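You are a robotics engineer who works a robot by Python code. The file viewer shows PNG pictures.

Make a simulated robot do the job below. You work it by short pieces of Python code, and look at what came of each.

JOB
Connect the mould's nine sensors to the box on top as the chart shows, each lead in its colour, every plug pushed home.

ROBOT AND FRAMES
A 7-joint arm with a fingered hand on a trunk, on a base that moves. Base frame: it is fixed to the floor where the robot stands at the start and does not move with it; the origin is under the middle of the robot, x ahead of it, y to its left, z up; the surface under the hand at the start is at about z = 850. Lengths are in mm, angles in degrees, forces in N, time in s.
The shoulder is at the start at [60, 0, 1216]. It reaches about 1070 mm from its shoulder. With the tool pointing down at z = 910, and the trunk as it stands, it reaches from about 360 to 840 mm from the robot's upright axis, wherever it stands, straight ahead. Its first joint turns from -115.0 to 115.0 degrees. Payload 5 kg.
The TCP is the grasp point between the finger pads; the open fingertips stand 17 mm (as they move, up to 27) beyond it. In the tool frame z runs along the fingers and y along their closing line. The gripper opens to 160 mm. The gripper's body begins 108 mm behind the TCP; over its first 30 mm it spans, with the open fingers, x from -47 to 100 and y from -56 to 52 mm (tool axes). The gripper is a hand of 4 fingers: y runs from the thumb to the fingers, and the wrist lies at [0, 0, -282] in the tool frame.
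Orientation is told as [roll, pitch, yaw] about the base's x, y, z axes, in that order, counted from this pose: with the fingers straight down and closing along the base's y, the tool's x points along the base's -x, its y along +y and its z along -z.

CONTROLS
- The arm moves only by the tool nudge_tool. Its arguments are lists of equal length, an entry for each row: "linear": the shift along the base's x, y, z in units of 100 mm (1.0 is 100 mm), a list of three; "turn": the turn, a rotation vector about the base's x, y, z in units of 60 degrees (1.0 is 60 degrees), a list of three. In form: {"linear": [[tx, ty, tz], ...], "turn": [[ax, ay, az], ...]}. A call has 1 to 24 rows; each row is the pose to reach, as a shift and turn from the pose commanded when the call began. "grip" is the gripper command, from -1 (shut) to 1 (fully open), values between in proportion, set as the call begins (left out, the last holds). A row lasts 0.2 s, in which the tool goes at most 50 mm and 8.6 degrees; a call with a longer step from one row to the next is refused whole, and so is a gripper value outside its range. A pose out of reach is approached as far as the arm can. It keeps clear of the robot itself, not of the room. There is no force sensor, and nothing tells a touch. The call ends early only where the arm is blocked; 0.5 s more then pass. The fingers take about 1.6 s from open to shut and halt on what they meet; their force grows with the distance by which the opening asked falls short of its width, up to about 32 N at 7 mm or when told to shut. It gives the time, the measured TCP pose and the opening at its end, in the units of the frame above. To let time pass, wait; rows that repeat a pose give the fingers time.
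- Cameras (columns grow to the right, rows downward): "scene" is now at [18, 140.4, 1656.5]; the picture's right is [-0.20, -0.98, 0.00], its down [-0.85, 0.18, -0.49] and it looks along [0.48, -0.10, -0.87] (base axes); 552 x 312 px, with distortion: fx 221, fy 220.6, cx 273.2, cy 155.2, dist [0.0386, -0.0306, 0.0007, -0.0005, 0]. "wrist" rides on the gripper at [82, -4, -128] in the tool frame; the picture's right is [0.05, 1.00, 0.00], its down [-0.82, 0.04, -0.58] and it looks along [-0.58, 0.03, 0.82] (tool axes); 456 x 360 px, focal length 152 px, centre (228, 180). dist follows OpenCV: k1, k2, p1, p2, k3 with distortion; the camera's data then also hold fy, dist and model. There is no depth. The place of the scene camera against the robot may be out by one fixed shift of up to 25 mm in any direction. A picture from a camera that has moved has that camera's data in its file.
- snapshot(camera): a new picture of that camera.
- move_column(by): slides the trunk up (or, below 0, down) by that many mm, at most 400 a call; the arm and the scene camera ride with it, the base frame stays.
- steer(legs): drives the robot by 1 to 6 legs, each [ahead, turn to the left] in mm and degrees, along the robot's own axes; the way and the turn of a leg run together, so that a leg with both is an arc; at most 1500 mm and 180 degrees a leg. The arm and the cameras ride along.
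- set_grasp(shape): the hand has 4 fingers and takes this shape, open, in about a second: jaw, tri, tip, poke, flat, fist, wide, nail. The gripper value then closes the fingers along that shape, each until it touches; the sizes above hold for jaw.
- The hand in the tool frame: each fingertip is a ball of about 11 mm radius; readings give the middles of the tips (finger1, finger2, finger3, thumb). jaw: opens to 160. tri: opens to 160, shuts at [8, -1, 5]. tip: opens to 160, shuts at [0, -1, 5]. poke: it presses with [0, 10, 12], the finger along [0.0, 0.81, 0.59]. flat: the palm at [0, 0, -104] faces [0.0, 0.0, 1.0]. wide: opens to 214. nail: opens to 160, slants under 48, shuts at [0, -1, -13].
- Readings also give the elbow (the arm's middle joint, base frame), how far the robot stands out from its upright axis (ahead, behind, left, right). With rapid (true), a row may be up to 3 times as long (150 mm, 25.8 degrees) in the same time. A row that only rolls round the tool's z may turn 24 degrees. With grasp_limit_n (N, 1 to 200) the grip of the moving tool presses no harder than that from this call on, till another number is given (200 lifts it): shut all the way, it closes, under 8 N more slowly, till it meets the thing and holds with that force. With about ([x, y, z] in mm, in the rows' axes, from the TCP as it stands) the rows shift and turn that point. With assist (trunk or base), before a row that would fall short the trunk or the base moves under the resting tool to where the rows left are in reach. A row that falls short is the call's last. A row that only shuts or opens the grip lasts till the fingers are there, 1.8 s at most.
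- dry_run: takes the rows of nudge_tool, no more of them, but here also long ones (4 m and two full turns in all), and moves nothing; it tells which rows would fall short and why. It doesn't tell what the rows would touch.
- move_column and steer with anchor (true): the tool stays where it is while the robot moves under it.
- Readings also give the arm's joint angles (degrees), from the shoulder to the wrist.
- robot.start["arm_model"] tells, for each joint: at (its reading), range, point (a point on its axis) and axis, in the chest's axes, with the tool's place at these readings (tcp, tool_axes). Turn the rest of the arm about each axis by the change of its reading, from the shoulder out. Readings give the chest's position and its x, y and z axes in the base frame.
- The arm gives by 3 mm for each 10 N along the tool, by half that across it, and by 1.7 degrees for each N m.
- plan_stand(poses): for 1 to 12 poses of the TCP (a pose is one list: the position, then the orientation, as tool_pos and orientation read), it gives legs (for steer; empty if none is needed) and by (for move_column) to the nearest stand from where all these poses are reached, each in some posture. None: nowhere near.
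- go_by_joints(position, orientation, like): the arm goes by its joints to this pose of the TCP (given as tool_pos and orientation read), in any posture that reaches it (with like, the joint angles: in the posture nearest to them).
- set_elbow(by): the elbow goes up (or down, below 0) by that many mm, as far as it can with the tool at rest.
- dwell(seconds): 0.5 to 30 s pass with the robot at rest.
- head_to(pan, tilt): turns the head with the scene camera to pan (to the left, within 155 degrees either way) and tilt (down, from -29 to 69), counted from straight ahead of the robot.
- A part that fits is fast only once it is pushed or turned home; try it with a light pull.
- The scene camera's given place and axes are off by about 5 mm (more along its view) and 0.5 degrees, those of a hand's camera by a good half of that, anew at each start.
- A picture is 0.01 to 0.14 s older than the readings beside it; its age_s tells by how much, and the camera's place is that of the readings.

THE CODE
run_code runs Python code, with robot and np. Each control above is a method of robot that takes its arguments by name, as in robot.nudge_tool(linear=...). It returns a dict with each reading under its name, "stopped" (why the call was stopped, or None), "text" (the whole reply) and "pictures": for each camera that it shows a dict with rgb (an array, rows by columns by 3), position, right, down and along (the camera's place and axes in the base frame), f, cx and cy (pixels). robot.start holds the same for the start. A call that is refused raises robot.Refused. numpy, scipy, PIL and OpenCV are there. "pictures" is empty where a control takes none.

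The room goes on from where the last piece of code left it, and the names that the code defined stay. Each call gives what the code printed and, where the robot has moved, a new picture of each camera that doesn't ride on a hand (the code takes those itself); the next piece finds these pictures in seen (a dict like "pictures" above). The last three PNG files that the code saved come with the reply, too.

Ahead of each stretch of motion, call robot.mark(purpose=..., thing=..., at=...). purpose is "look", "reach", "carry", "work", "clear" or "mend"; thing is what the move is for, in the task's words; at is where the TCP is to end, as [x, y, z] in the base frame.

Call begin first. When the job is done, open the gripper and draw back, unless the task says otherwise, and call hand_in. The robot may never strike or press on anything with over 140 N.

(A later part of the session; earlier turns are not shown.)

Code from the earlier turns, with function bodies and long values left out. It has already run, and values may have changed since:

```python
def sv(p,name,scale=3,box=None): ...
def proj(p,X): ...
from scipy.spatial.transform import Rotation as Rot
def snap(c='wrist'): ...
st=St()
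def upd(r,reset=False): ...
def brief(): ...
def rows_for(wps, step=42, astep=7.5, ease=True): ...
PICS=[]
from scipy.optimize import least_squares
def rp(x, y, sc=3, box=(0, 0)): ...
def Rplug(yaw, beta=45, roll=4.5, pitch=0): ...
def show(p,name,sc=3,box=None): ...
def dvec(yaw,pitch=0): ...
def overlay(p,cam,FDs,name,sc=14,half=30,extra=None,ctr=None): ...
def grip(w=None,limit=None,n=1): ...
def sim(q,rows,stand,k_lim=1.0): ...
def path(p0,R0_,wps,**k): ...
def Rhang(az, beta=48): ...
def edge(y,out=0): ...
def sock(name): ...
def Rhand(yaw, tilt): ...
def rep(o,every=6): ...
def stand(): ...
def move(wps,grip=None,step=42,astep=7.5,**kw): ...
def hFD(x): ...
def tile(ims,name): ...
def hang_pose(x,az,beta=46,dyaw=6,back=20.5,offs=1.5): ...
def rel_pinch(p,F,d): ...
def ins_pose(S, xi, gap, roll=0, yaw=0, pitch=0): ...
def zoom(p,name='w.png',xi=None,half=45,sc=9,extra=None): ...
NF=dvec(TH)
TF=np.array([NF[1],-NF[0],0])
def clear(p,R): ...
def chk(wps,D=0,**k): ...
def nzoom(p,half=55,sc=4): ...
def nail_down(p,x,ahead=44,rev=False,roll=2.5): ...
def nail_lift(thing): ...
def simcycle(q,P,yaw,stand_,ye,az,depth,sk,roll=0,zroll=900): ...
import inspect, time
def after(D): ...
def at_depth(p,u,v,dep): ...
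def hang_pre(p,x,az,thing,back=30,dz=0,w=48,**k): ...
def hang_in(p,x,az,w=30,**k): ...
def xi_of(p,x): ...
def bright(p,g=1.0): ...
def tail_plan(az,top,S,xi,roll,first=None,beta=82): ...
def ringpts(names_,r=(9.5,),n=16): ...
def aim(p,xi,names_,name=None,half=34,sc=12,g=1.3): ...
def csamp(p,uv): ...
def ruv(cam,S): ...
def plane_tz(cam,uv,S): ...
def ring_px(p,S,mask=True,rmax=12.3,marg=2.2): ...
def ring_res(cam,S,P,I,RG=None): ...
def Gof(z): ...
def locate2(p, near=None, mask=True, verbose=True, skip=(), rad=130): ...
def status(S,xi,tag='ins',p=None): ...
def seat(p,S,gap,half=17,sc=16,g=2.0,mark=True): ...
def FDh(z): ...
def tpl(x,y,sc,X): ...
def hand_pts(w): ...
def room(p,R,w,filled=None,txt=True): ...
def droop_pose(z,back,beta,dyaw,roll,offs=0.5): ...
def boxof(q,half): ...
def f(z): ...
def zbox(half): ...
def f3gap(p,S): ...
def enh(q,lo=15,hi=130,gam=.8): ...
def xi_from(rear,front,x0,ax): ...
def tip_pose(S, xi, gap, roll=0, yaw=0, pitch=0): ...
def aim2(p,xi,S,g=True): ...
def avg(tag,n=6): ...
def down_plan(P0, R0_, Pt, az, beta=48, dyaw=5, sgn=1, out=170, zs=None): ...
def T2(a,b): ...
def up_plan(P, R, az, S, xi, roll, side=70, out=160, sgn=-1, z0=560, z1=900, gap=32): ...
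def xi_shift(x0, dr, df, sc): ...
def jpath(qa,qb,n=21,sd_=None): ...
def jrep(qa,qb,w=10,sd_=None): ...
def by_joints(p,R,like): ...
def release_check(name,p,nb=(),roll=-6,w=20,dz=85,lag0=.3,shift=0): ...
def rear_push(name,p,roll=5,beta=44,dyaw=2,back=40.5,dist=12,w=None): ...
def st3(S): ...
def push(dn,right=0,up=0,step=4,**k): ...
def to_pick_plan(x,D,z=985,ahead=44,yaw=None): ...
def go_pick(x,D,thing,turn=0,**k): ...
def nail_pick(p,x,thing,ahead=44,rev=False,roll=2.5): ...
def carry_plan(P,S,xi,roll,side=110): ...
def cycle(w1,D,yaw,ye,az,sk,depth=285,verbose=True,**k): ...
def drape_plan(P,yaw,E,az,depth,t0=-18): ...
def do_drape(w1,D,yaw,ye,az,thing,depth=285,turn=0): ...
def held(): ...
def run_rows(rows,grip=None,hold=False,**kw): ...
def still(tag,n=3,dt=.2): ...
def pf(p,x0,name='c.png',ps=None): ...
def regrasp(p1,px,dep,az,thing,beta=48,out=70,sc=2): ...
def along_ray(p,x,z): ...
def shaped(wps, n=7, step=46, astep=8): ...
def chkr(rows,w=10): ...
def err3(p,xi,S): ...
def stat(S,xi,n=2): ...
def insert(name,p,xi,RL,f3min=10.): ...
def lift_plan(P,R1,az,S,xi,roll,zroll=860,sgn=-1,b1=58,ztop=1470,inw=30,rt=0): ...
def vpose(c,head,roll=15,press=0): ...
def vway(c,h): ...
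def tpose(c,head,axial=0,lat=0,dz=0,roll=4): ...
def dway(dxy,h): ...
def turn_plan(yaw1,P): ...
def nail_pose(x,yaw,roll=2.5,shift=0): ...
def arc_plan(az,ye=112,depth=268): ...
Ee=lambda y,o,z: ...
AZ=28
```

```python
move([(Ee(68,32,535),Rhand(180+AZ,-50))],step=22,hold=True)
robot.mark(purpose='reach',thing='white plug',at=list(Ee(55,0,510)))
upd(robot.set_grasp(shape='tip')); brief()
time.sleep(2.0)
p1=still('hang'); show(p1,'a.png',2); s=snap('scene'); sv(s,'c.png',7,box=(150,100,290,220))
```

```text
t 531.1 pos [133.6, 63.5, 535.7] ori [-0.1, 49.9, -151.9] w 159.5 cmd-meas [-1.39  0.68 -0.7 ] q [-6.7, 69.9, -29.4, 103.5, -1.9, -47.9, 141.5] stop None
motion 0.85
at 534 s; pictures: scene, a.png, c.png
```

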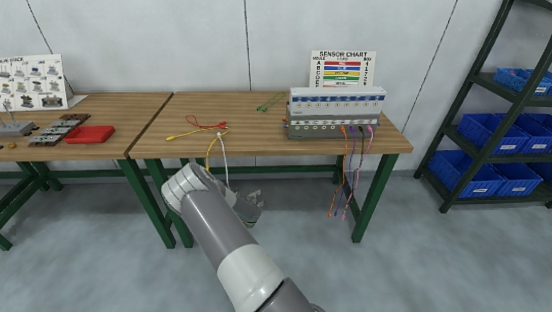

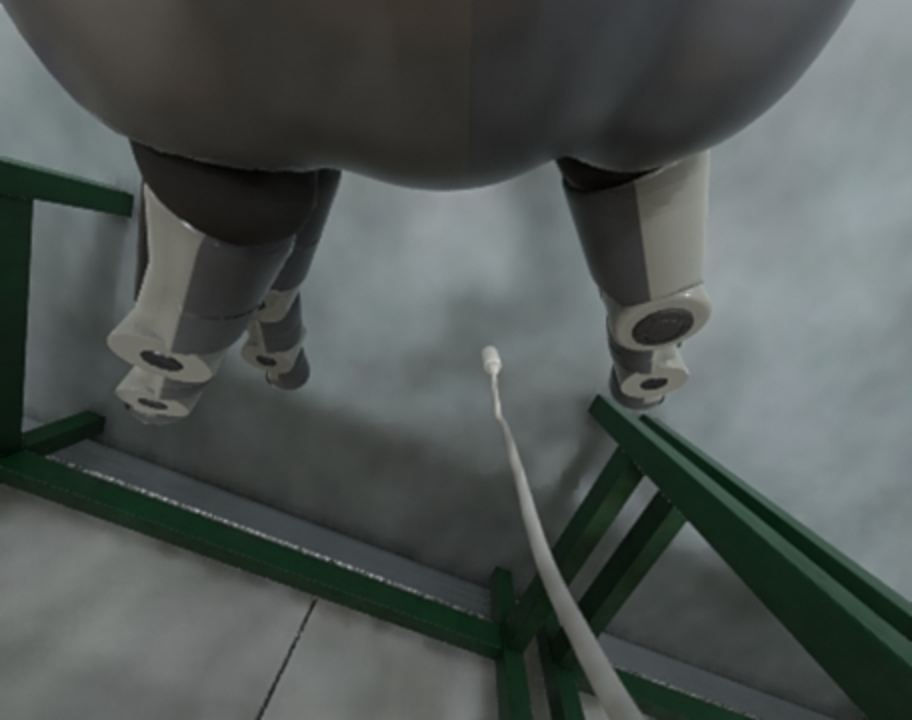

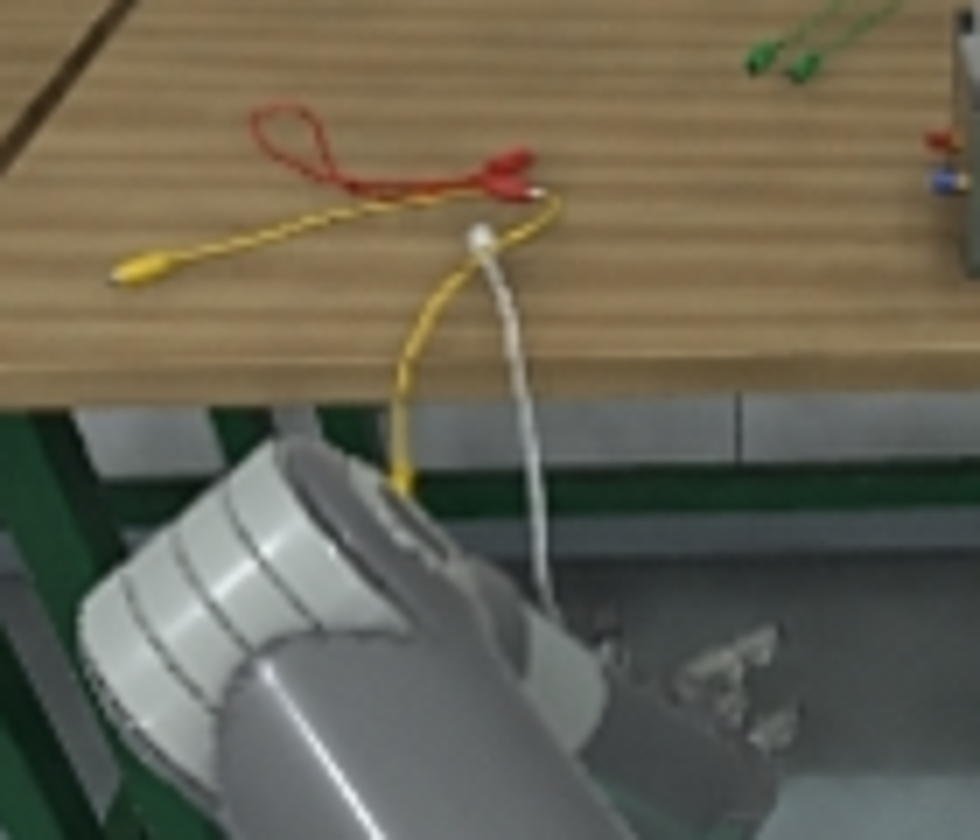

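```python
p1b=still('hang'); show(p1b,'a.png',2); s=snap('scene'); sv(s,'c.png',7,box=(150,100,290,220))
```

```text
motion 0.02
at 534 s; pictures: a.png, c.png
```

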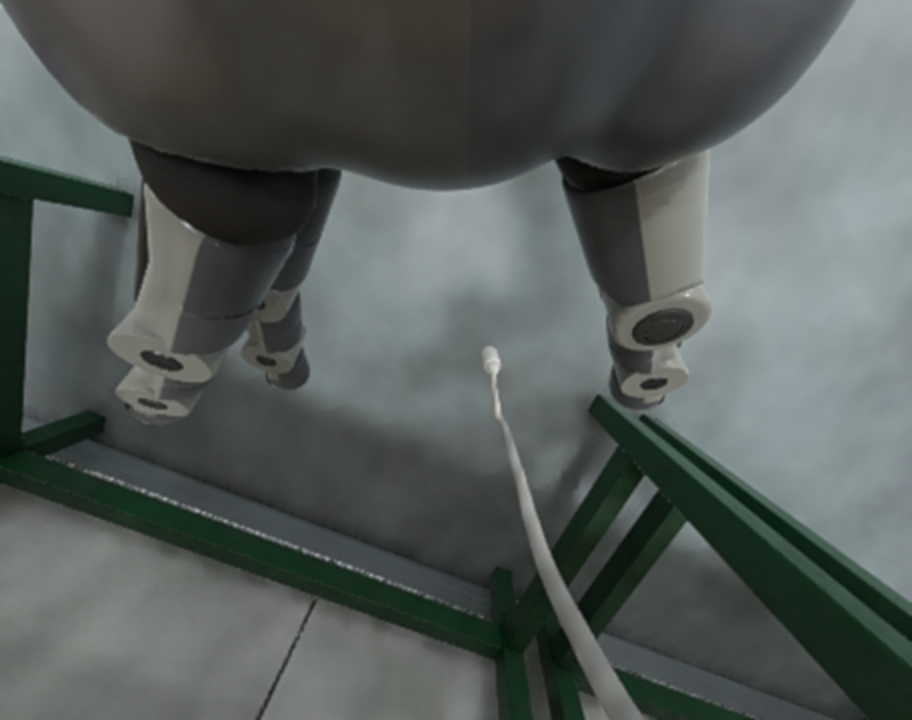

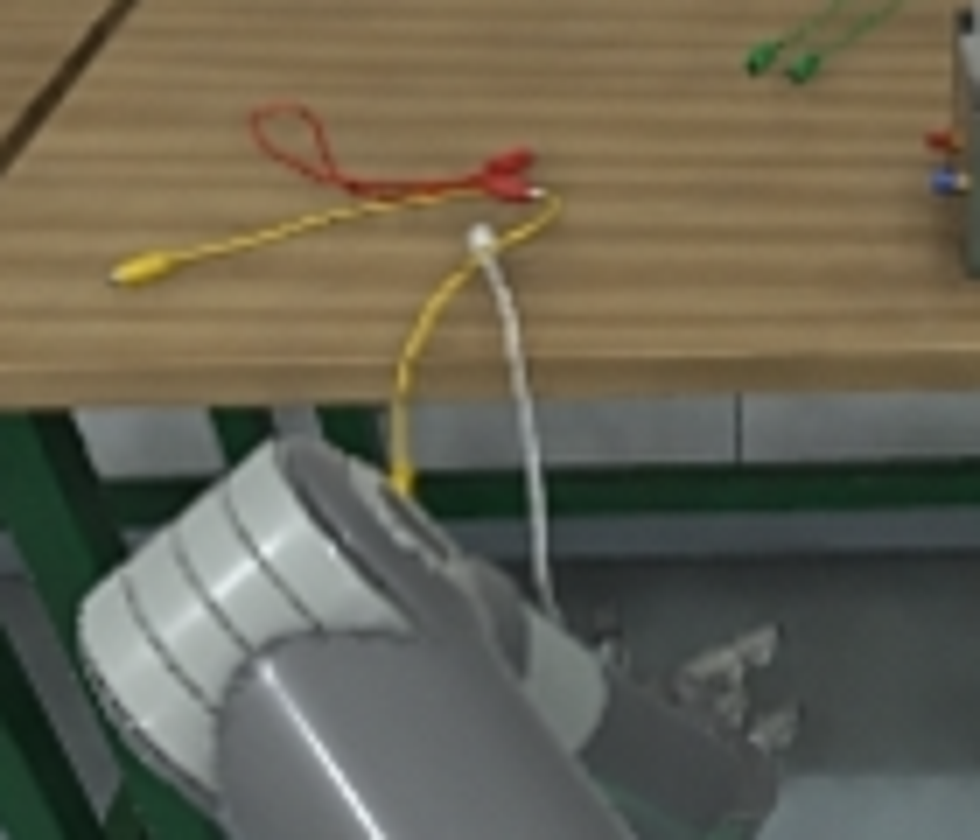

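```python
c=at_depth(p1b,*rp(491,359,2),262); x1,r=pf(p1b,[*c,0,0]); print(x1,r)
gp,gR=hang_pose(np.r_[x1[:3],x1[3:]*.5],AZ,beta=48,dyaw=5.5); print(gp); o=chk([(gp-70*dvec(AZ),gR),(gp,gR)])
```

```text
[136.83  96.   435.61   1.09  -2.14] 3.8461901696356944
[132.58  92.97 446.32]
5 rows maxerr 0  min|q6| 30  maxstep 7  q4max 104 q1 -15..-10 q5 -3..5 q7 136..140 end [-10.  80. -29.  90.  -3. -30. 136.] clear mould 132 table 147
at 534 s; pictures: c.png
```

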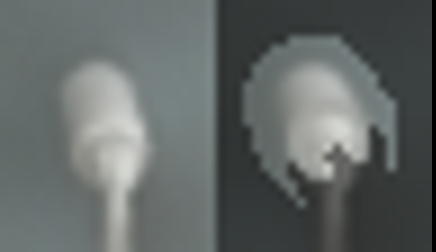

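```python
p1=p1b
p2=hang_pre(p1,np.r_[x1[:3],x1[3:]*.5],AZ,'white plug',back=70,dz=-6,w=30,beta=48,dyaw=5.5); time.sleep(.6); p2=still('pre'); brief(); show(p2,'a.png',2)
x2,r=pf(p2,x1,name='b.png'); print('view2',x2,round(r,1))
x12,r=pf(p2,x2,ps=[p1,p2]); print('both ',x12,round(r,1))
```

```text
motion 0.01
t 535.3 pos [68.4, 60.4, 440.8] ori [9.0, 41.5, -145.9] w 78.6 cmd-meas [ 0.99  0.2  -1.59] q [-15.0, 79.0, -29.2, 102.3, 6.1, -40.3, 135.6] stop None
view2 [136.85  96.11 427.73  -6.86  -7.79] 6.4
both  [135.87  95.91 426.82 -10.68  -9.76] 5.4
at 536 s; pictures: scene, a.png, b.png, c.png
```

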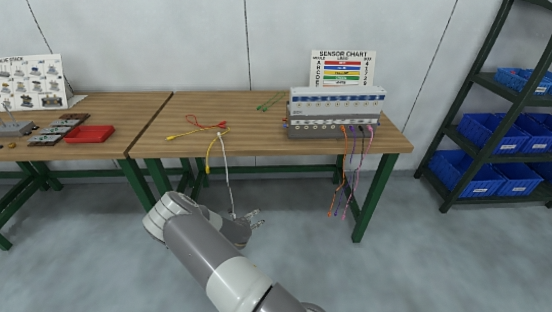

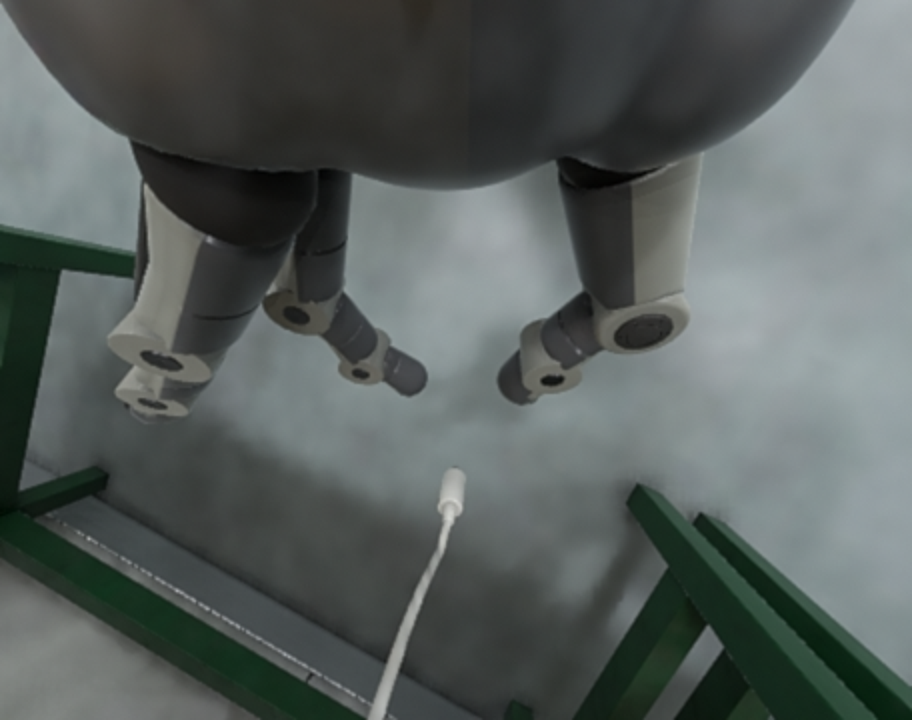

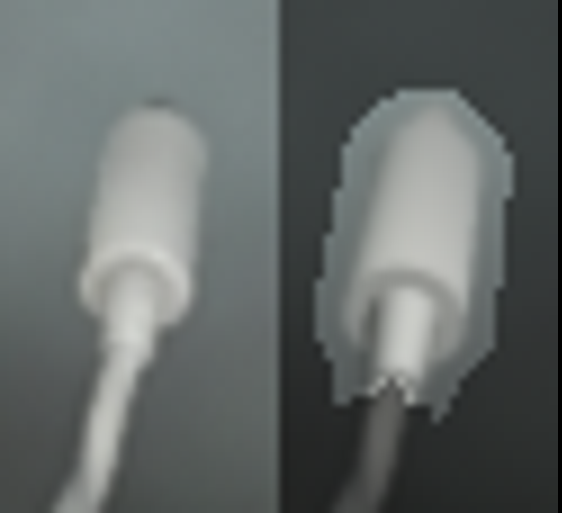

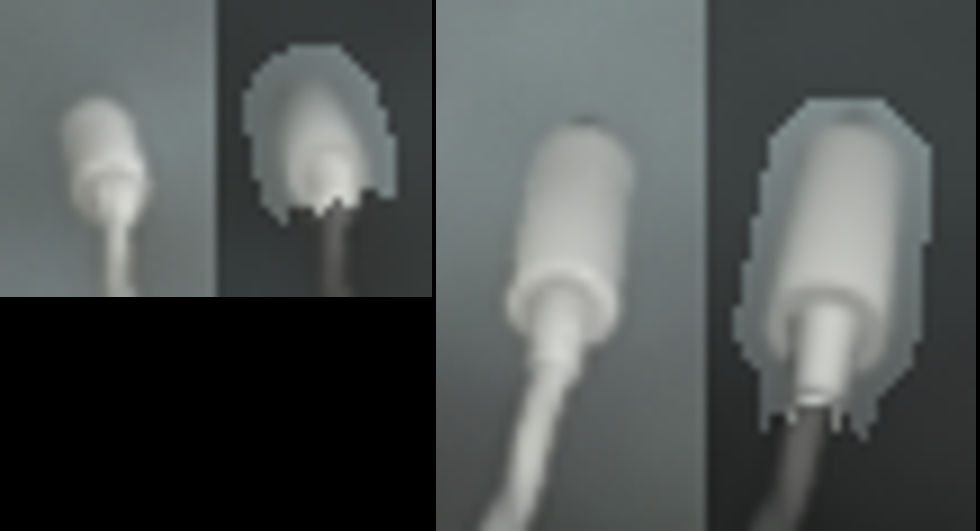

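```python
def ovh(ps,x,name='a.png',sc=16,half=20,lo=60,hi=200,ctrs=None):
    tile([overlay(enh(q,lo,hi,1.),q['cam'],[hFD(x)],None,sc=sc,half=half) for q in ps],name)
x=np.array([135.2,95.3,428,-3,-5.]); ovh([p1,p2],x)
```

```text
at 536 s; pictures: a.png
```

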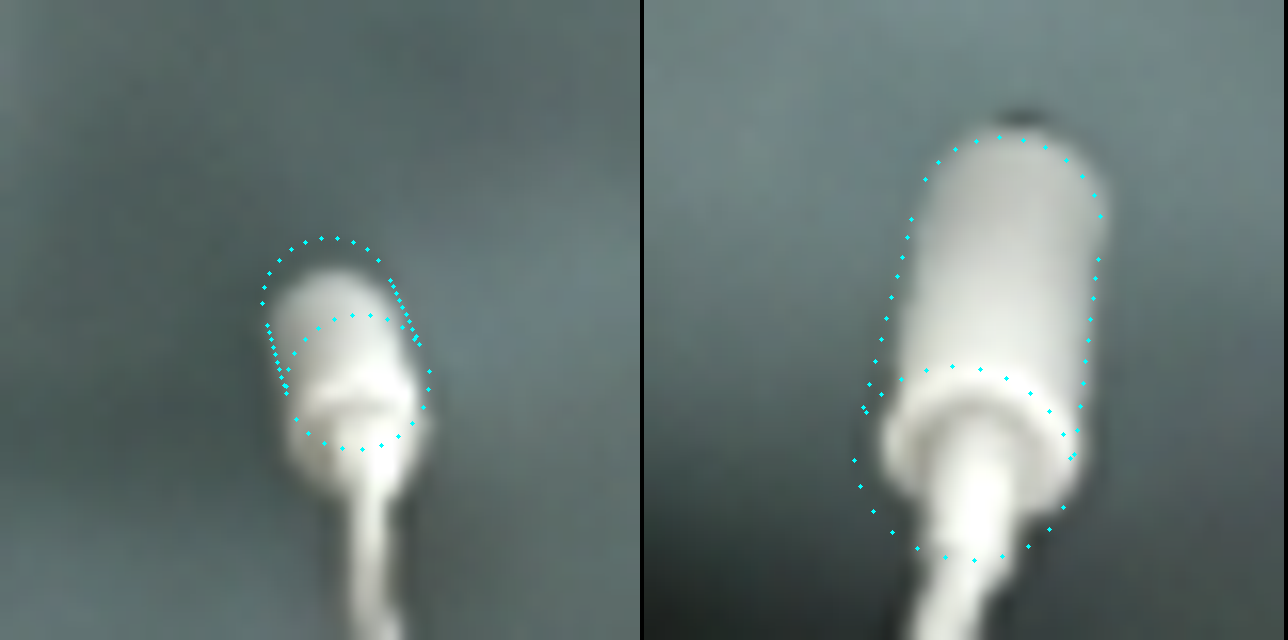

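```python
def eye_hang(ps,x0,shifts,sc=16,wts=None):
    F0,d0=hFD(x0); tg=[(proj(q['cam'],F0-28*d0)[0]-np.array(a)/sc,proj(q['cam'],F0)[0]-np.array(b)/sc) for q,(a,b) in zip(ps,shifts)]
    wts=wts or [1]*len(ps)
    def f(x):
        F,d=hFD(x); return np.concatenate([w*np.r_[proj(q['cam'],F-28*d)[0]-t[0],proj(q['cam'],F)[0]-t[1]] for q,t,w in zip(ps,tg,wts)])
    r=least_squares(f,x0); print('res',r.fun.round(2)); return r.x
x=eye_hang([p1,p2],x,[((0,50),(3,30)),((19,-10),(10,-6))]); print(x); ovh([p1,p2],x)
```

```text
res [ 0.73  0.79  0.79  0.28 -0.46 -0.54 -0.55 -0.18]
[140.88  98.41 416.48  -5.65  -6.78]
at 536 s; pictures: a.png
```

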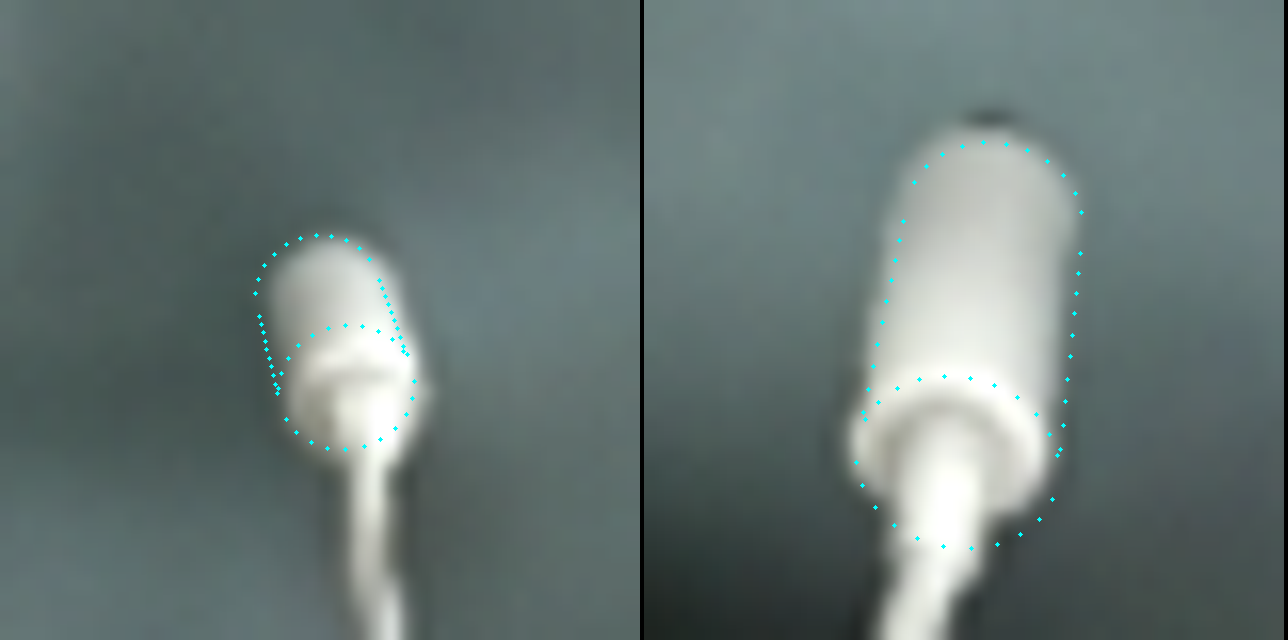

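```python
xg=np.array([140.5,98.3,417,-3.5,-5.]); gp,gR=hang_pose(xg,AZ,beta=48.5,dyaw=6,back=23,offs=.7); off=st.cp-p2['meas']
move([(gp+off-18*dvec(AZ),gR,14)]); p3=still('pre2'); brief()
ovh([p2,p3],xg); x3,r=pf(p3,xg,ps=[p2,p3]); print(x3,r)
```

```text
motion 0.02
t 537.6 pos [123.0, 87.3, 428.8] ori [10.9, 35.7, -144.8] w 31.3 cmd-meas [-0.03  0.05  0.54] q [-8.7, 80.1, -26.8, 86.9, -9.7, -20.8, 133.8] stop None
[141.4   97.57 413.2   -5.26  -6.99] 4.089578557672379
at 538 s; pictures: scene, a.png, c.png
```

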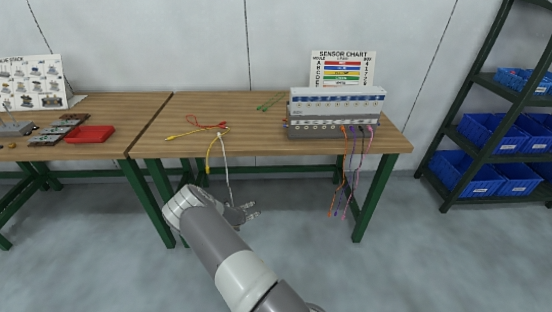

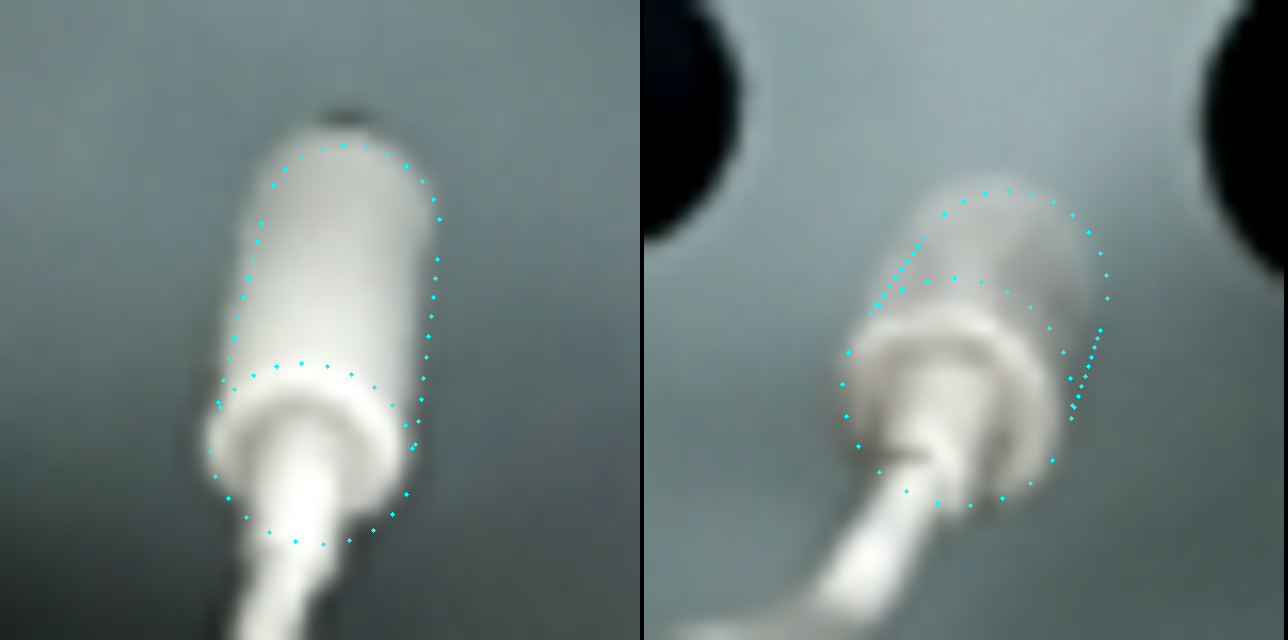

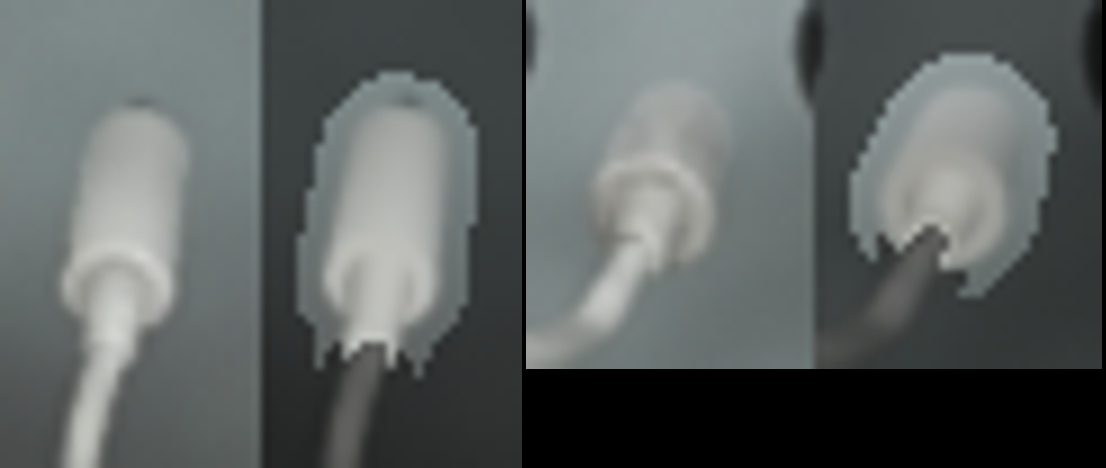

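```python
xg=along_ray(p3,x3,413.8); print(xg); gp,gR=hang_pose(xg,AZ,beta=48.5,dyaw=6,back=23,offs=.7); off=st.cp-p3['meas']
move([(gp+off,gR,7)]); p4=still('pre3',2); x4=along_ray(p4,pf(p4,xg)[0],413.8); rpn=rel_pinch(p4,*hFD(x4)); print(x4,rpn)
ovh([p4],x4,'b.png')
if abs(rpn['pinch_up']-.7)<1.1 and abs(rpn['pinch_left'])<2.5:
    grip(limit=200); brief(); p5=avg('held',3); print(st.r['fingertips'])
    xi=xi_of(p4,np.r_[x4[:3],xg[3:]]); print(xi)
    tile([zoom(p4,None,half=25,sc=12),zoom(p5,None,xi,half=25,sc=12)],'a.png')
```

```text
[141.26  97.61 413.8   -5.26  -6.99]
motion 0.01
[142.92  97.02 413.8  -10.82  -8.9 ] {'back': np.float64(22.5), 'pinch_left': np.float64(-1.8), 'pinch_up': np.float64(3.4), 'beta': np.float64(42.9), 'dyaw': np.float64(7.1)}
at 539 s; pictures: scene, c.png, b.png
```

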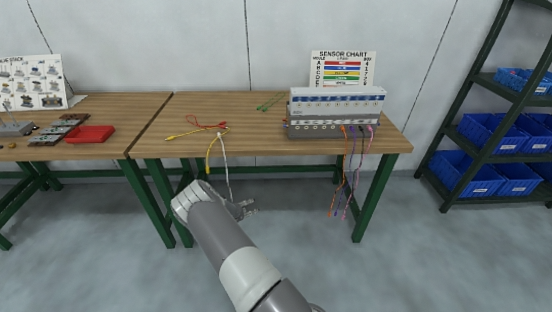

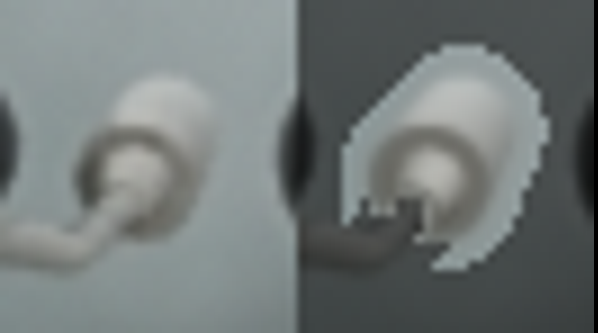

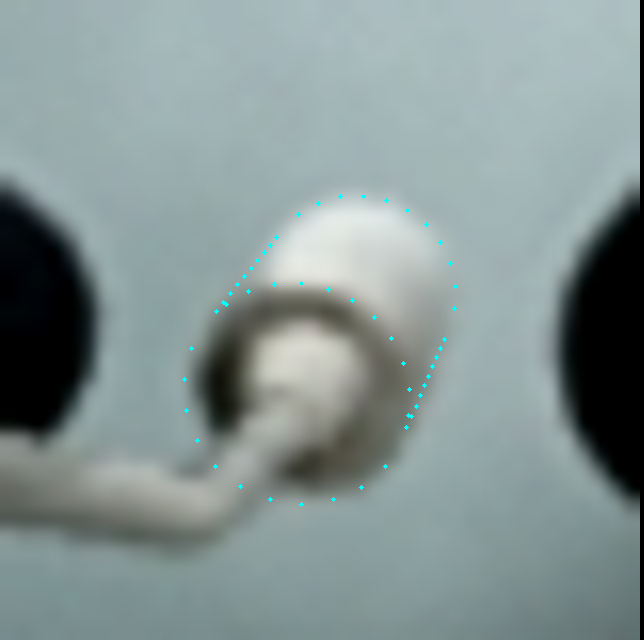

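```python
show(p4,'a.png',2); show(p3,'b.png',2); s=snap('scene'); sv(s,'c.png',7,box=(150,120,290,240))
```

```text
at 539 s; pictures: a.png, b.png, c.png
```

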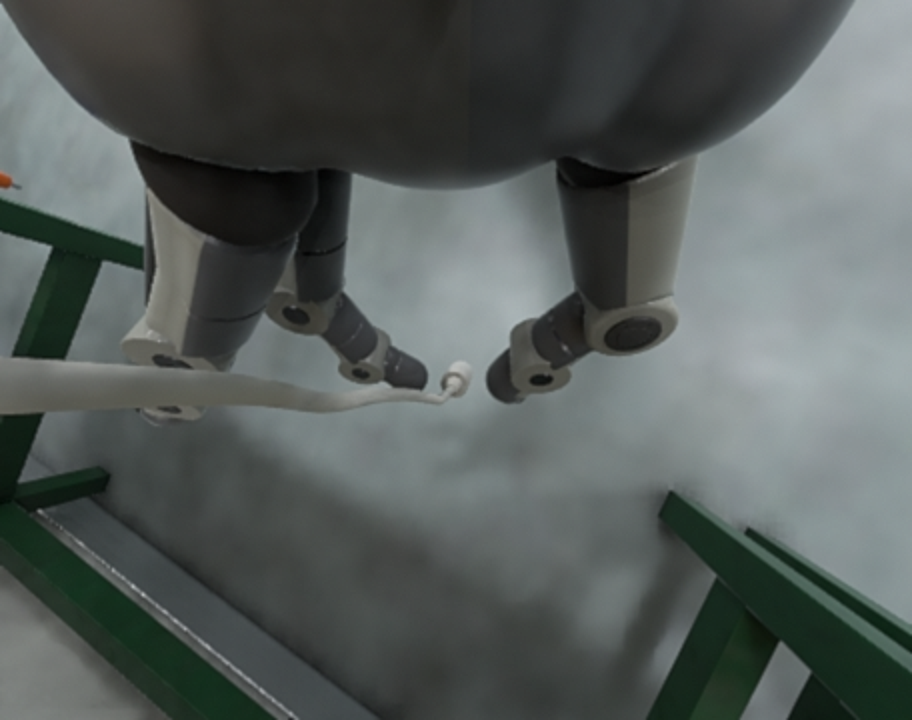

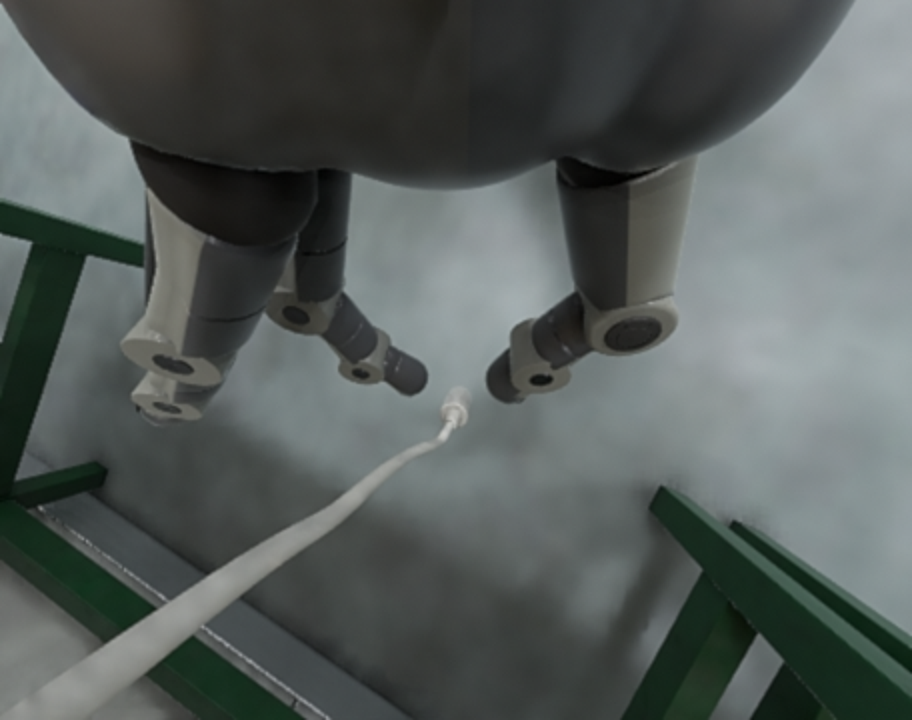

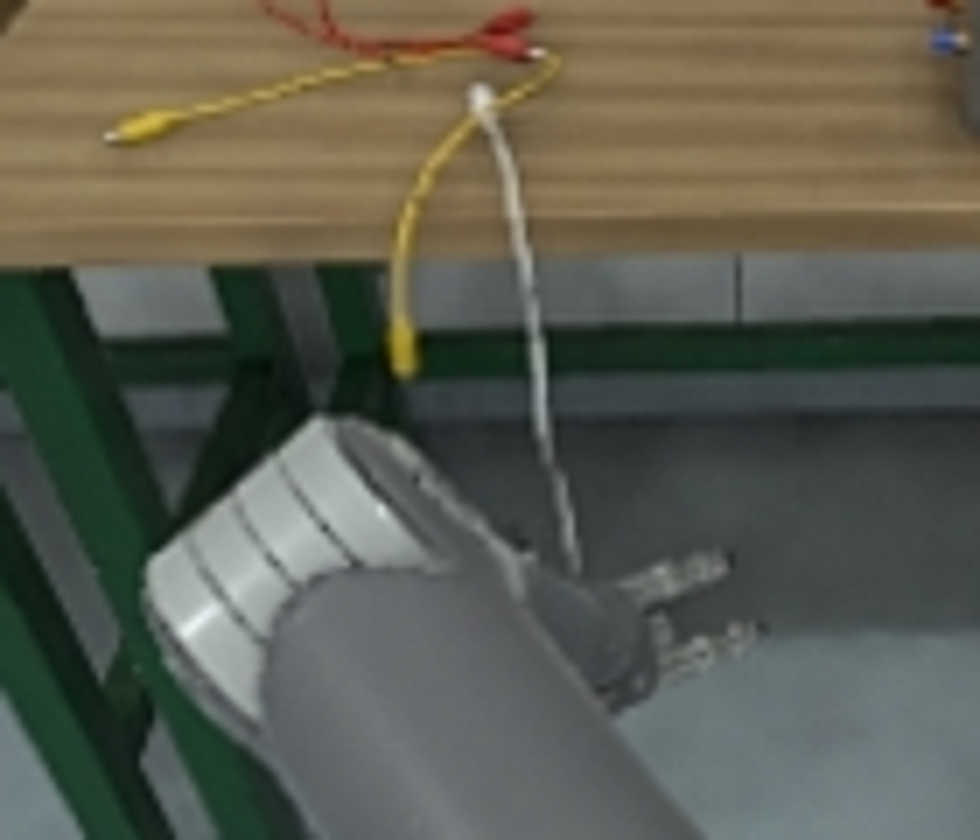

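```python
xg=x4.copy(); xg[3:]=[-10,-8.5]; gp,gR=hang_pose(xg,AZ,beta=45,dyaw=6,back=23,offs=.5); off=st.cp-p4['meas']; print(gp-p4['ep'])
move([(gp+off,gR,3)]); p4=still('pre3',2); x4=along_ray(p4,pf(p4,xg)[0],413.8); rpn=rel_pinch(p4,*hFD(x4)); print(x4,rpn)
ovh([p4],x4,'b.png')
if abs(rpn['pinch_up']-.7)<1.2 and abs(rpn['pinch_left'])<2.5:
    grip(limit=200); brief(); p5=avg('held',3); print(st.r['fingertips'])
    xi=xi_of(p4,x4); print(xi)
    tile([zoom(p4,None,half=25,sc=12),zoom(p5,None,xi,half=25,sc=12)],'a.png')
```

```text
[ 3.35 -0.25 -0.09]
motion 0.02
[143.36  97.29 413.8  -11.77  -9.2 ] {'back': np.float64(22.7), 'pinch_left': np.float64(1.3), 'pinch_up': np.float64(0.3), 'beta': np.float64(43.3), 'dyaw': np.float64(6.4)}
t 541.3 pos [143.8, 95.2, 426.6] ori [10.4, 31.6, -145.1] w 12.5 cmd-meas [-1.59  0.16  1.62] q [-1.6, 78.7, -19.7, 80.2, -20.5, -9.7, 130.2] stop None
[[30.0, 114.1, -6.7], [-0.2, 14.6, 4.5], [-30.0, 113.4, -6.5], [0.4, -17.4, 3.4]]
[-1.68 -3.12  7.45 43.28  6.35]
at 541 s; pictures: scene, c.png, b.png, a.png
```

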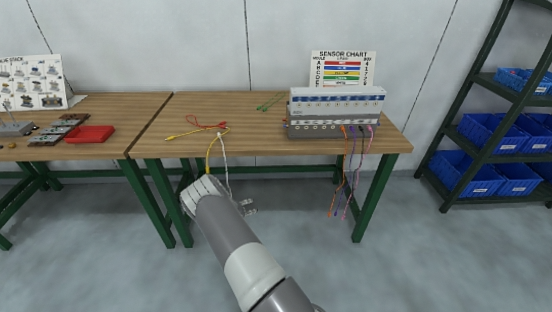

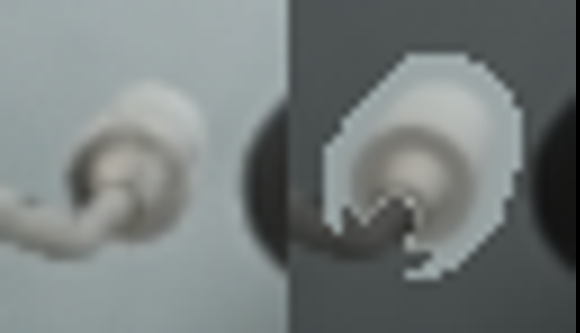

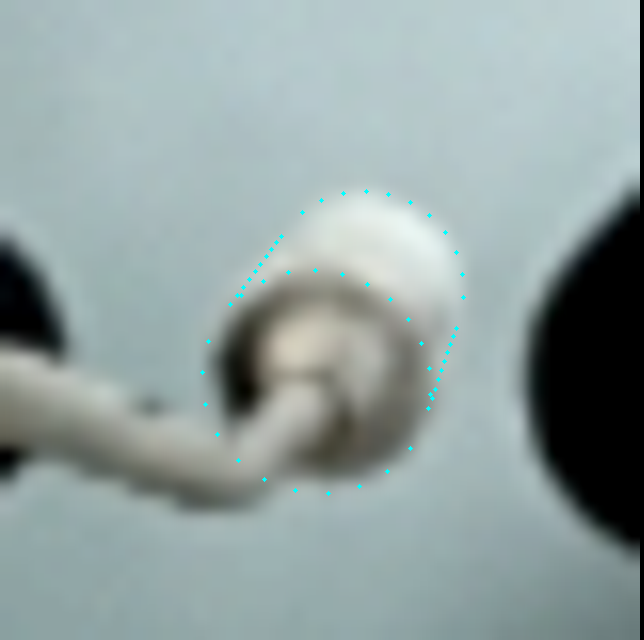

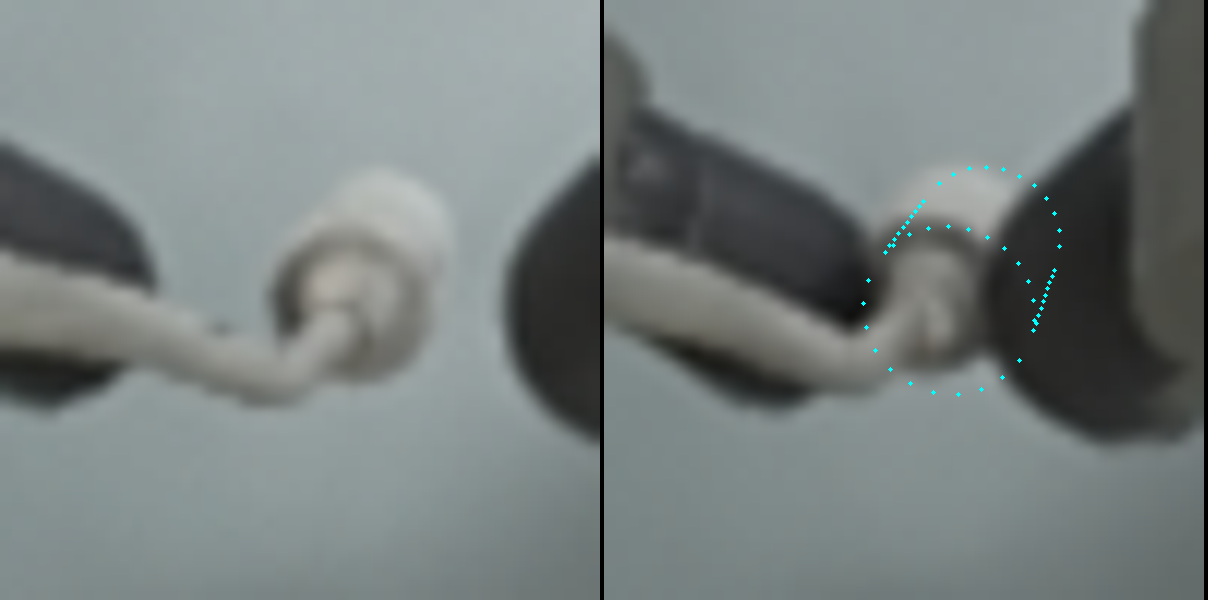

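```python
S=sock('E'); RL=-12
Rh=Rot.from_rotvec(dvec(AZ)*np.radians(4)).as_matrix()@Rhang(AZ+4,48)
for az in (28,34):
  for zr in (820,860):
    wl=lift_plan(st.cp,Rh,az,S,xi,RL,zroll=zr,inw=100,rt=0)
    wl[0]=(st.cp-75*dvec(az)+[0,0,90],Rh); wl[1]=(wl[1][0]-20*dvec(az),Rh)
    print(az,zr); o=chk(wl[:5]); o=chk(wl); o3=sim(o[-1][0],path(*wl[-1][:2],carry_plan(wl[-1][0],S,xi,RL)),stand()); print(rep(o3))
    print([tuple(e[0].round(0).astype(int).tolist()) for e in o[::5]])
```

```text
28 820
36 rows maxerr 0  min|q6| 10  maxstep 16  q4max 127 q1 -54..15 q5 -164..-13 q7 86..158 end [ -54.    2.  -72.  103. -164.  -22.   86.] clear mould 144 table 47
49 rows maxerr 0  min|q6| 10  maxstep 16  q4max 127 q1 -54..15 q5 -164..-13 q7 72..158 end [   2.   33.  -40.   33. -128.  -37.   82.] clear mould 144 table 47
maxerr 171  min|q6| 15  maxstep 42  q4max 113 q1 -104..-3 q5 -164..-121 q7 37..92 end [-104.  -18. -147.   97. -164.  -20.   57.]
[(-1, 73, -20, 91, -16, -22, 132), (3, 46, -19, 120, -22, -37, 136), (15, 16, -6, 127, -66, -13, 158), (12, 11, -8, 123, -97, -10, 153), (5, 7, -15, 118, -128, -11, 148), (1, 4, -18, 114, -150, -14, 135), (-14, 2, -32, 108, -164, -18, 117), (-54, 2, -72, 103, -164, -22, 86), (-24, 9, -47, 85, -148, -24, 76), (-10, 20, -41, 60, -134, -29, 73)]
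28 860
37 rows maxerr 18  min|q6| 3  maxstep 42  q4max 126 q1 -70..52 q5 -155..-13 q7 82..172 end [ -70.    5.  -91.   97. -155.  -30.   82.] clear mould 144 table 46
49 rows maxerr 18  min|q6| 3  maxstep 42  q4max 126 q1 -70..52 q5 -155..-13 q7 68..172 end [  -2.   35.  -52.   33. -114.  -39.   80.] clear mould 144 table 46
maxerr 171  min|q6| 14  maxstep 21  q4max 113 q1 -104..-8 q5 -164..-117 q7 38..83 end [-104.  -18. -147.   97. -164.  -20.   57.]
[(-1, 73, -20, 91, -16, -22, 132), (3, 46, -19, 119, -23, -37, 136), (17, 16, -4, 126, -68, -13, 160), (-43, 20, -71, 121, -91, -30, 172), (-47, 15, -74, 116, -108, -27, 150), (-56, 11, -82, 111, -126, -25, 129), (-65, 8, -88, 105, -142, -27, 110), (-70, 5, -91, 99, -153, -29, 88), (-39, 11, -66, 83, -139, -30, 73), (-17, 23, -55, 59, -121, -34, 69)]
34 820
38 rows maxerr 0  min|q6| 13  maxstep 17  q4max 126 q1 -1..17 q5 -145..-14 q7 63..161 end [  10.    1.  -11.  102. -145.  -25.   63.] clear mould 140 table 41
51 rows maxerr 0  min|q6| 13  maxstep 17  q4max 126 q1 -1..17 q5 -145..-14 q7 63..161 end [  14.   31.  -14.   32. -139.  -36.   78.] clear mould 140 table 41
maxerr 171  min|q6| 15  maxstep 48  q4max 113 q1 -104..12 q5 -164..-121 q7 37..93 end [-104.  -18. -147.   97. -164.  -20.   57.]
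[(-1, 73, -20, 91, -17, -22, 132), (4, 46, -19, 119, -24, -37, 136), (17, 16, -7, 126, -69, -15, 161), (13, 12, -10, 123, -91, -13, 150), (10, 9, -12, 118, -112, -15, 139), (9, 5, -13, 115, -128, -16, 123), (9, 3, -12, 110, -139, -20, 102), (10, 1, -11, 105, -145, -23, 76), (10, 4, -11, 92, -143, -26, 64), (11, 13, -11, 71, -140, -27, 66), (14, 31, -14, 32, -139, -36, 78)]
34 860
39 rows maxerr 17  min|q6| 7  maxstep 37  q4max 126 q1 -37..47 q5 -148..-14 q7 69..172 end [ -36.    1.  -58.   97. -147.  -32.   69.] clear mould 140 table 41
51 rows maxerr 17  min|q6| 7  maxstep 37  q4max 126 q1 -37..47 q5 -148..-14 q7 58..172 end [   2.   35.  -48.   32. -105.  -43.   71.] clear mould 140 table 41
maxerr 171  min|q6| 14  maxstep 22  q4max 113 q1 -104..-5 q5 -164..-108 q7 38..82 end [-104.  -18. -147.   97. -164.  -20.   57.]
[(-1, 73, -20, 91, -17, -22, 132), (4, 46, -19, 119, -24, -37, 136), (18, 16, -5, 125, -71, -14, 163), (-33, 16, -62, 122, -93, -28, 172), (-31, 11, -58, 116, -108, -26, 152), (-36, 7, -61, 112, -126, -24, 134), (-36, 3, -60, 107, -138, -26, 113), (-37, 1, -59, 101, -147, -29, 89), (-33, 5, -58, 90, -137, -33, 64), (-18, 17, -52, 70, -116, -37, 58), (2, 35, -48, 32, -105, -43, 71)]
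at 541 s; pictures: none, as the robot has not moved
```

```python
def lift2(P,az,t1=-34,t2=-26,t3=-24,out=135,z2=740,z3=880,inw=100,ztop=1470,rt=0,ye=None,b1=58):
    a=dvec(az); E=np.r_[edge(P[1] if ye is None else ye),0]; yf=az+180
    A1=P-70*a+[0,0,120]; A2=E-out*a; A2[2]=z2; A3=E-out*a; A3[2]=z3; B=E-70*a; B[2]=z3+300; R1=Rhand(yf,t3); zt=R1[:,2]
    w=[(A1,Rhand(yf,t1)),(A2,Rhand(yf,t2)),(A3,R1)]; R2=Rot.from_rotvec(zt*np.radians(-180)).as_matrix()@R1; R3=Rplug(az,b1,0); rv=Rot.from_matrix(R3@R2.T).as_rotvec()
    for s in (.33,.66,1): w.append((A3+(B-A3)*s,Rot.from_rotvec(rv*s).as_matrix()@Rot.from_rotvec(zt*np.radians(-180*s)).as_matrix()@R1))
    top=E+inw*a+rt*TF; top[2]=ztop; w.append((top,Rplug(az,88,0),30)); return w
for az in (22,26,30,34):
  for t1,t2 in ((-34,-26),(-44,-26),(-16,-12)):
    wl=lift2(st.cp,az,t1,t2,out=135 if t2<-20 else 160); rows=rows_for(wl); o=sim(st.r['joint angles'],rows,stand()); cl=np.array([clear(*r_) for r_ in rows]).min(0)
    o3=sim(o[-1][0],path(*wl[-1][:2],carry_plan(wl[-1][0],S,xi,RL)),stand())
    print(az,t1,t2,rep(o),cl.round(0),'|',int(max(e[1] for e in o3)),o3[-1][0].round(0))
```

```text
22 -34 -26 maxerr 0  min|q6| 0  maxstep 11  q4max 114 q1 -3..50 q5 -56..-16 q7 -77..135 end [ 27.  32.  34.  33. -56.  38. -77.] [146.  64.] | 0 [  57.   27.   -1.   93.   24.   24. -152.]
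22 -44 -26 maxerr 0  min|q6| 4  maxstep 14  q4max 116 q1 -12..53 q5 -59..2 q7 -77..137 end [ 28.  33.  37.  33. -59.  39. -76.] [146.  64.] | 0 [  58.   27.    1.   93.   21.   23. -150.]
22 -16 -12 maxerr 0  min|q6| 4  maxstep 11  q4max 111 q1 3..47 q5 -54..-24 q7 -77..128 end [ 27.  32.  32.  33. -54.  38. -77.] [146.  44.] | 0 [  55.   27.   -2.   93.   25.   24. -153.]
26 -34 -26 maxerr 0  min|q6| 1  maxstep 11  q4max 115 q1 -2..78 q5 -60..-11 q7 -93..133 end [ 33.  34.  47.  33. -60.  38. -81.] [145.  53.] | 0 [  64.   27.    8.   93.   14.   22. -144.]
26 -44 -26 maxerr 0  min|q6| 3  maxstep 17  q4max 117 q1 -8..100 q5 -67..-3 q7 -91..138 end [ 35.  35.  53.  33. -67.  40. -79.] [145.  53.] | 0 [  67.   27.   13.   93.    8.   22. -139.]
26 -16 -12 maxerr 0  min|q6| 3  maxstep 11  q4max 112 q1 4..61 q5 -50..-11 q7 -93..128 end [ 30.  33.  38.  33. -50.  37. -83.] [145.  43.] | 0 [  58.   27.    1.   93.   22.   24. -151.]
30 -34 -26 maxerr 0  min|q6| 1  maxstep 13  q4max 115 q1 -1..98 q5 -76..-20 q7 -84..132 end [ 39.  39.  71.  33. -76.  42. -84.] [143.  42.] | 0 [ 106.   75.   99.   93. -120.   73.  -91.]
30 -44 -26 maxerr 0  min|q6| 5  maxstep 24  q4max 117 q1 -5..96 q5 -82..-7 q7 -83..141 end [ 40.  41.  76.  33. -82.  44. -83.] [143.  42.] | 0 [ 106.   75.   99.   93. -120.   73.  -91.]
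30 -16 -12 maxerr 0  min|q6| 3  maxstep 11  q4max 111 q1 5..81 q5 -47..2 q7 -109..127 end [ 33.  34.  44.  33. -47.  36. -89.] [143.  42.] | 0 [  60.   27.    4.   93.   18.   23. -148.]
34 -34 -26 maxerr 0  min|q6| 0  maxstep 15  q4max 114 q1 0..95 q5 -81..-21 q7 -90..133 end [ 41.  43.  83.  32. -81.  44. -90.] [140.  31.] | 0 [ 106.   75.   99.   93. -120.   73.  -91.]
34 -44 -26 maxerr 0  min|q6| 10  maxstep 38  q4max 116 q1 -3..94 q5 -86..-12 q7 -90..145 end [ 41.  44.  86.  32. -86.  45. -90.] [141.  31.] | 0 [ 106.   75.   99.   93. -120.   73.  -91.]
34 -16 -12 maxerr 0  min|q6| 3  maxstep 11  q4max 111 q1 5..102 q5 -61..-18 q7 -92..127 end [ 39.  38.  65.  32. -61.  40. -92.] [140.  41.] | 1 [ 106.   75.   99.   93. -120.   73.  -91.]
at 541 s; pictures: none, as the robot has not moved
```

```python
wl=lift2(st.cp,22,-28,-22,-24,out=140); chk(wl)
robot.mark(purpose='carry',thing='white plug',at=list(ins_pose(S,xi,28,RL)[0]))
move(wl[:3],hold=True); brief()
if st.r['joint angles'][5]>8 and not st.bad:
    o=chk(wl[3:6])
    if max(e[1] for e in o)<3:
        move(wl[3:6],hold=True); brief()
p=avg('lift',2); s=snap('scene'); sv(s,'a.png',4,box=(100,20,420,240)); show(p,'b.png',2); zoom(enh(p,10,250),'c.png',xi,half=25,sc=12)
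```

```text
52 rows maxerr 0  min|q6| 2  maxstep 11  q4max 112 q1 -1..49 q5 -56..-21 q7 -77..131 end [ 27.  32.  33.  33. -56.  38. -77.] clear mould 146 table 65
t 544.4 pos [34.2, 45.0, 877.5] ori [0.1, 24.0, -157.7] w 12.5 cmd-meas [-3.26 -2.08  2.5 ] q [31.0, 16.6, 19.9, 107.1, -26.3, 39.8, 99.4] stop None
27 rows maxerr 0  min|q6| 30  maxstep 9  q4max 107 q1 32..49 q5 -31..-25 q7 -78..94 end [ 49.   0.  36.  97. -25.  30. -78.] clear mould 177 table 87
t 550.8 pos [94.8, 71.4, 1180.1] ori [-0.3, -57.7, 22.1] w 12.5 cmd-meas [ 1.04 -2.26 -0.1 ] q [44.0, 0.7, 31.8, 96.6, -26.4, 30.8, -76.5] stop None
at 551 s; pictures: scene, a.png, b.png, c.png
```

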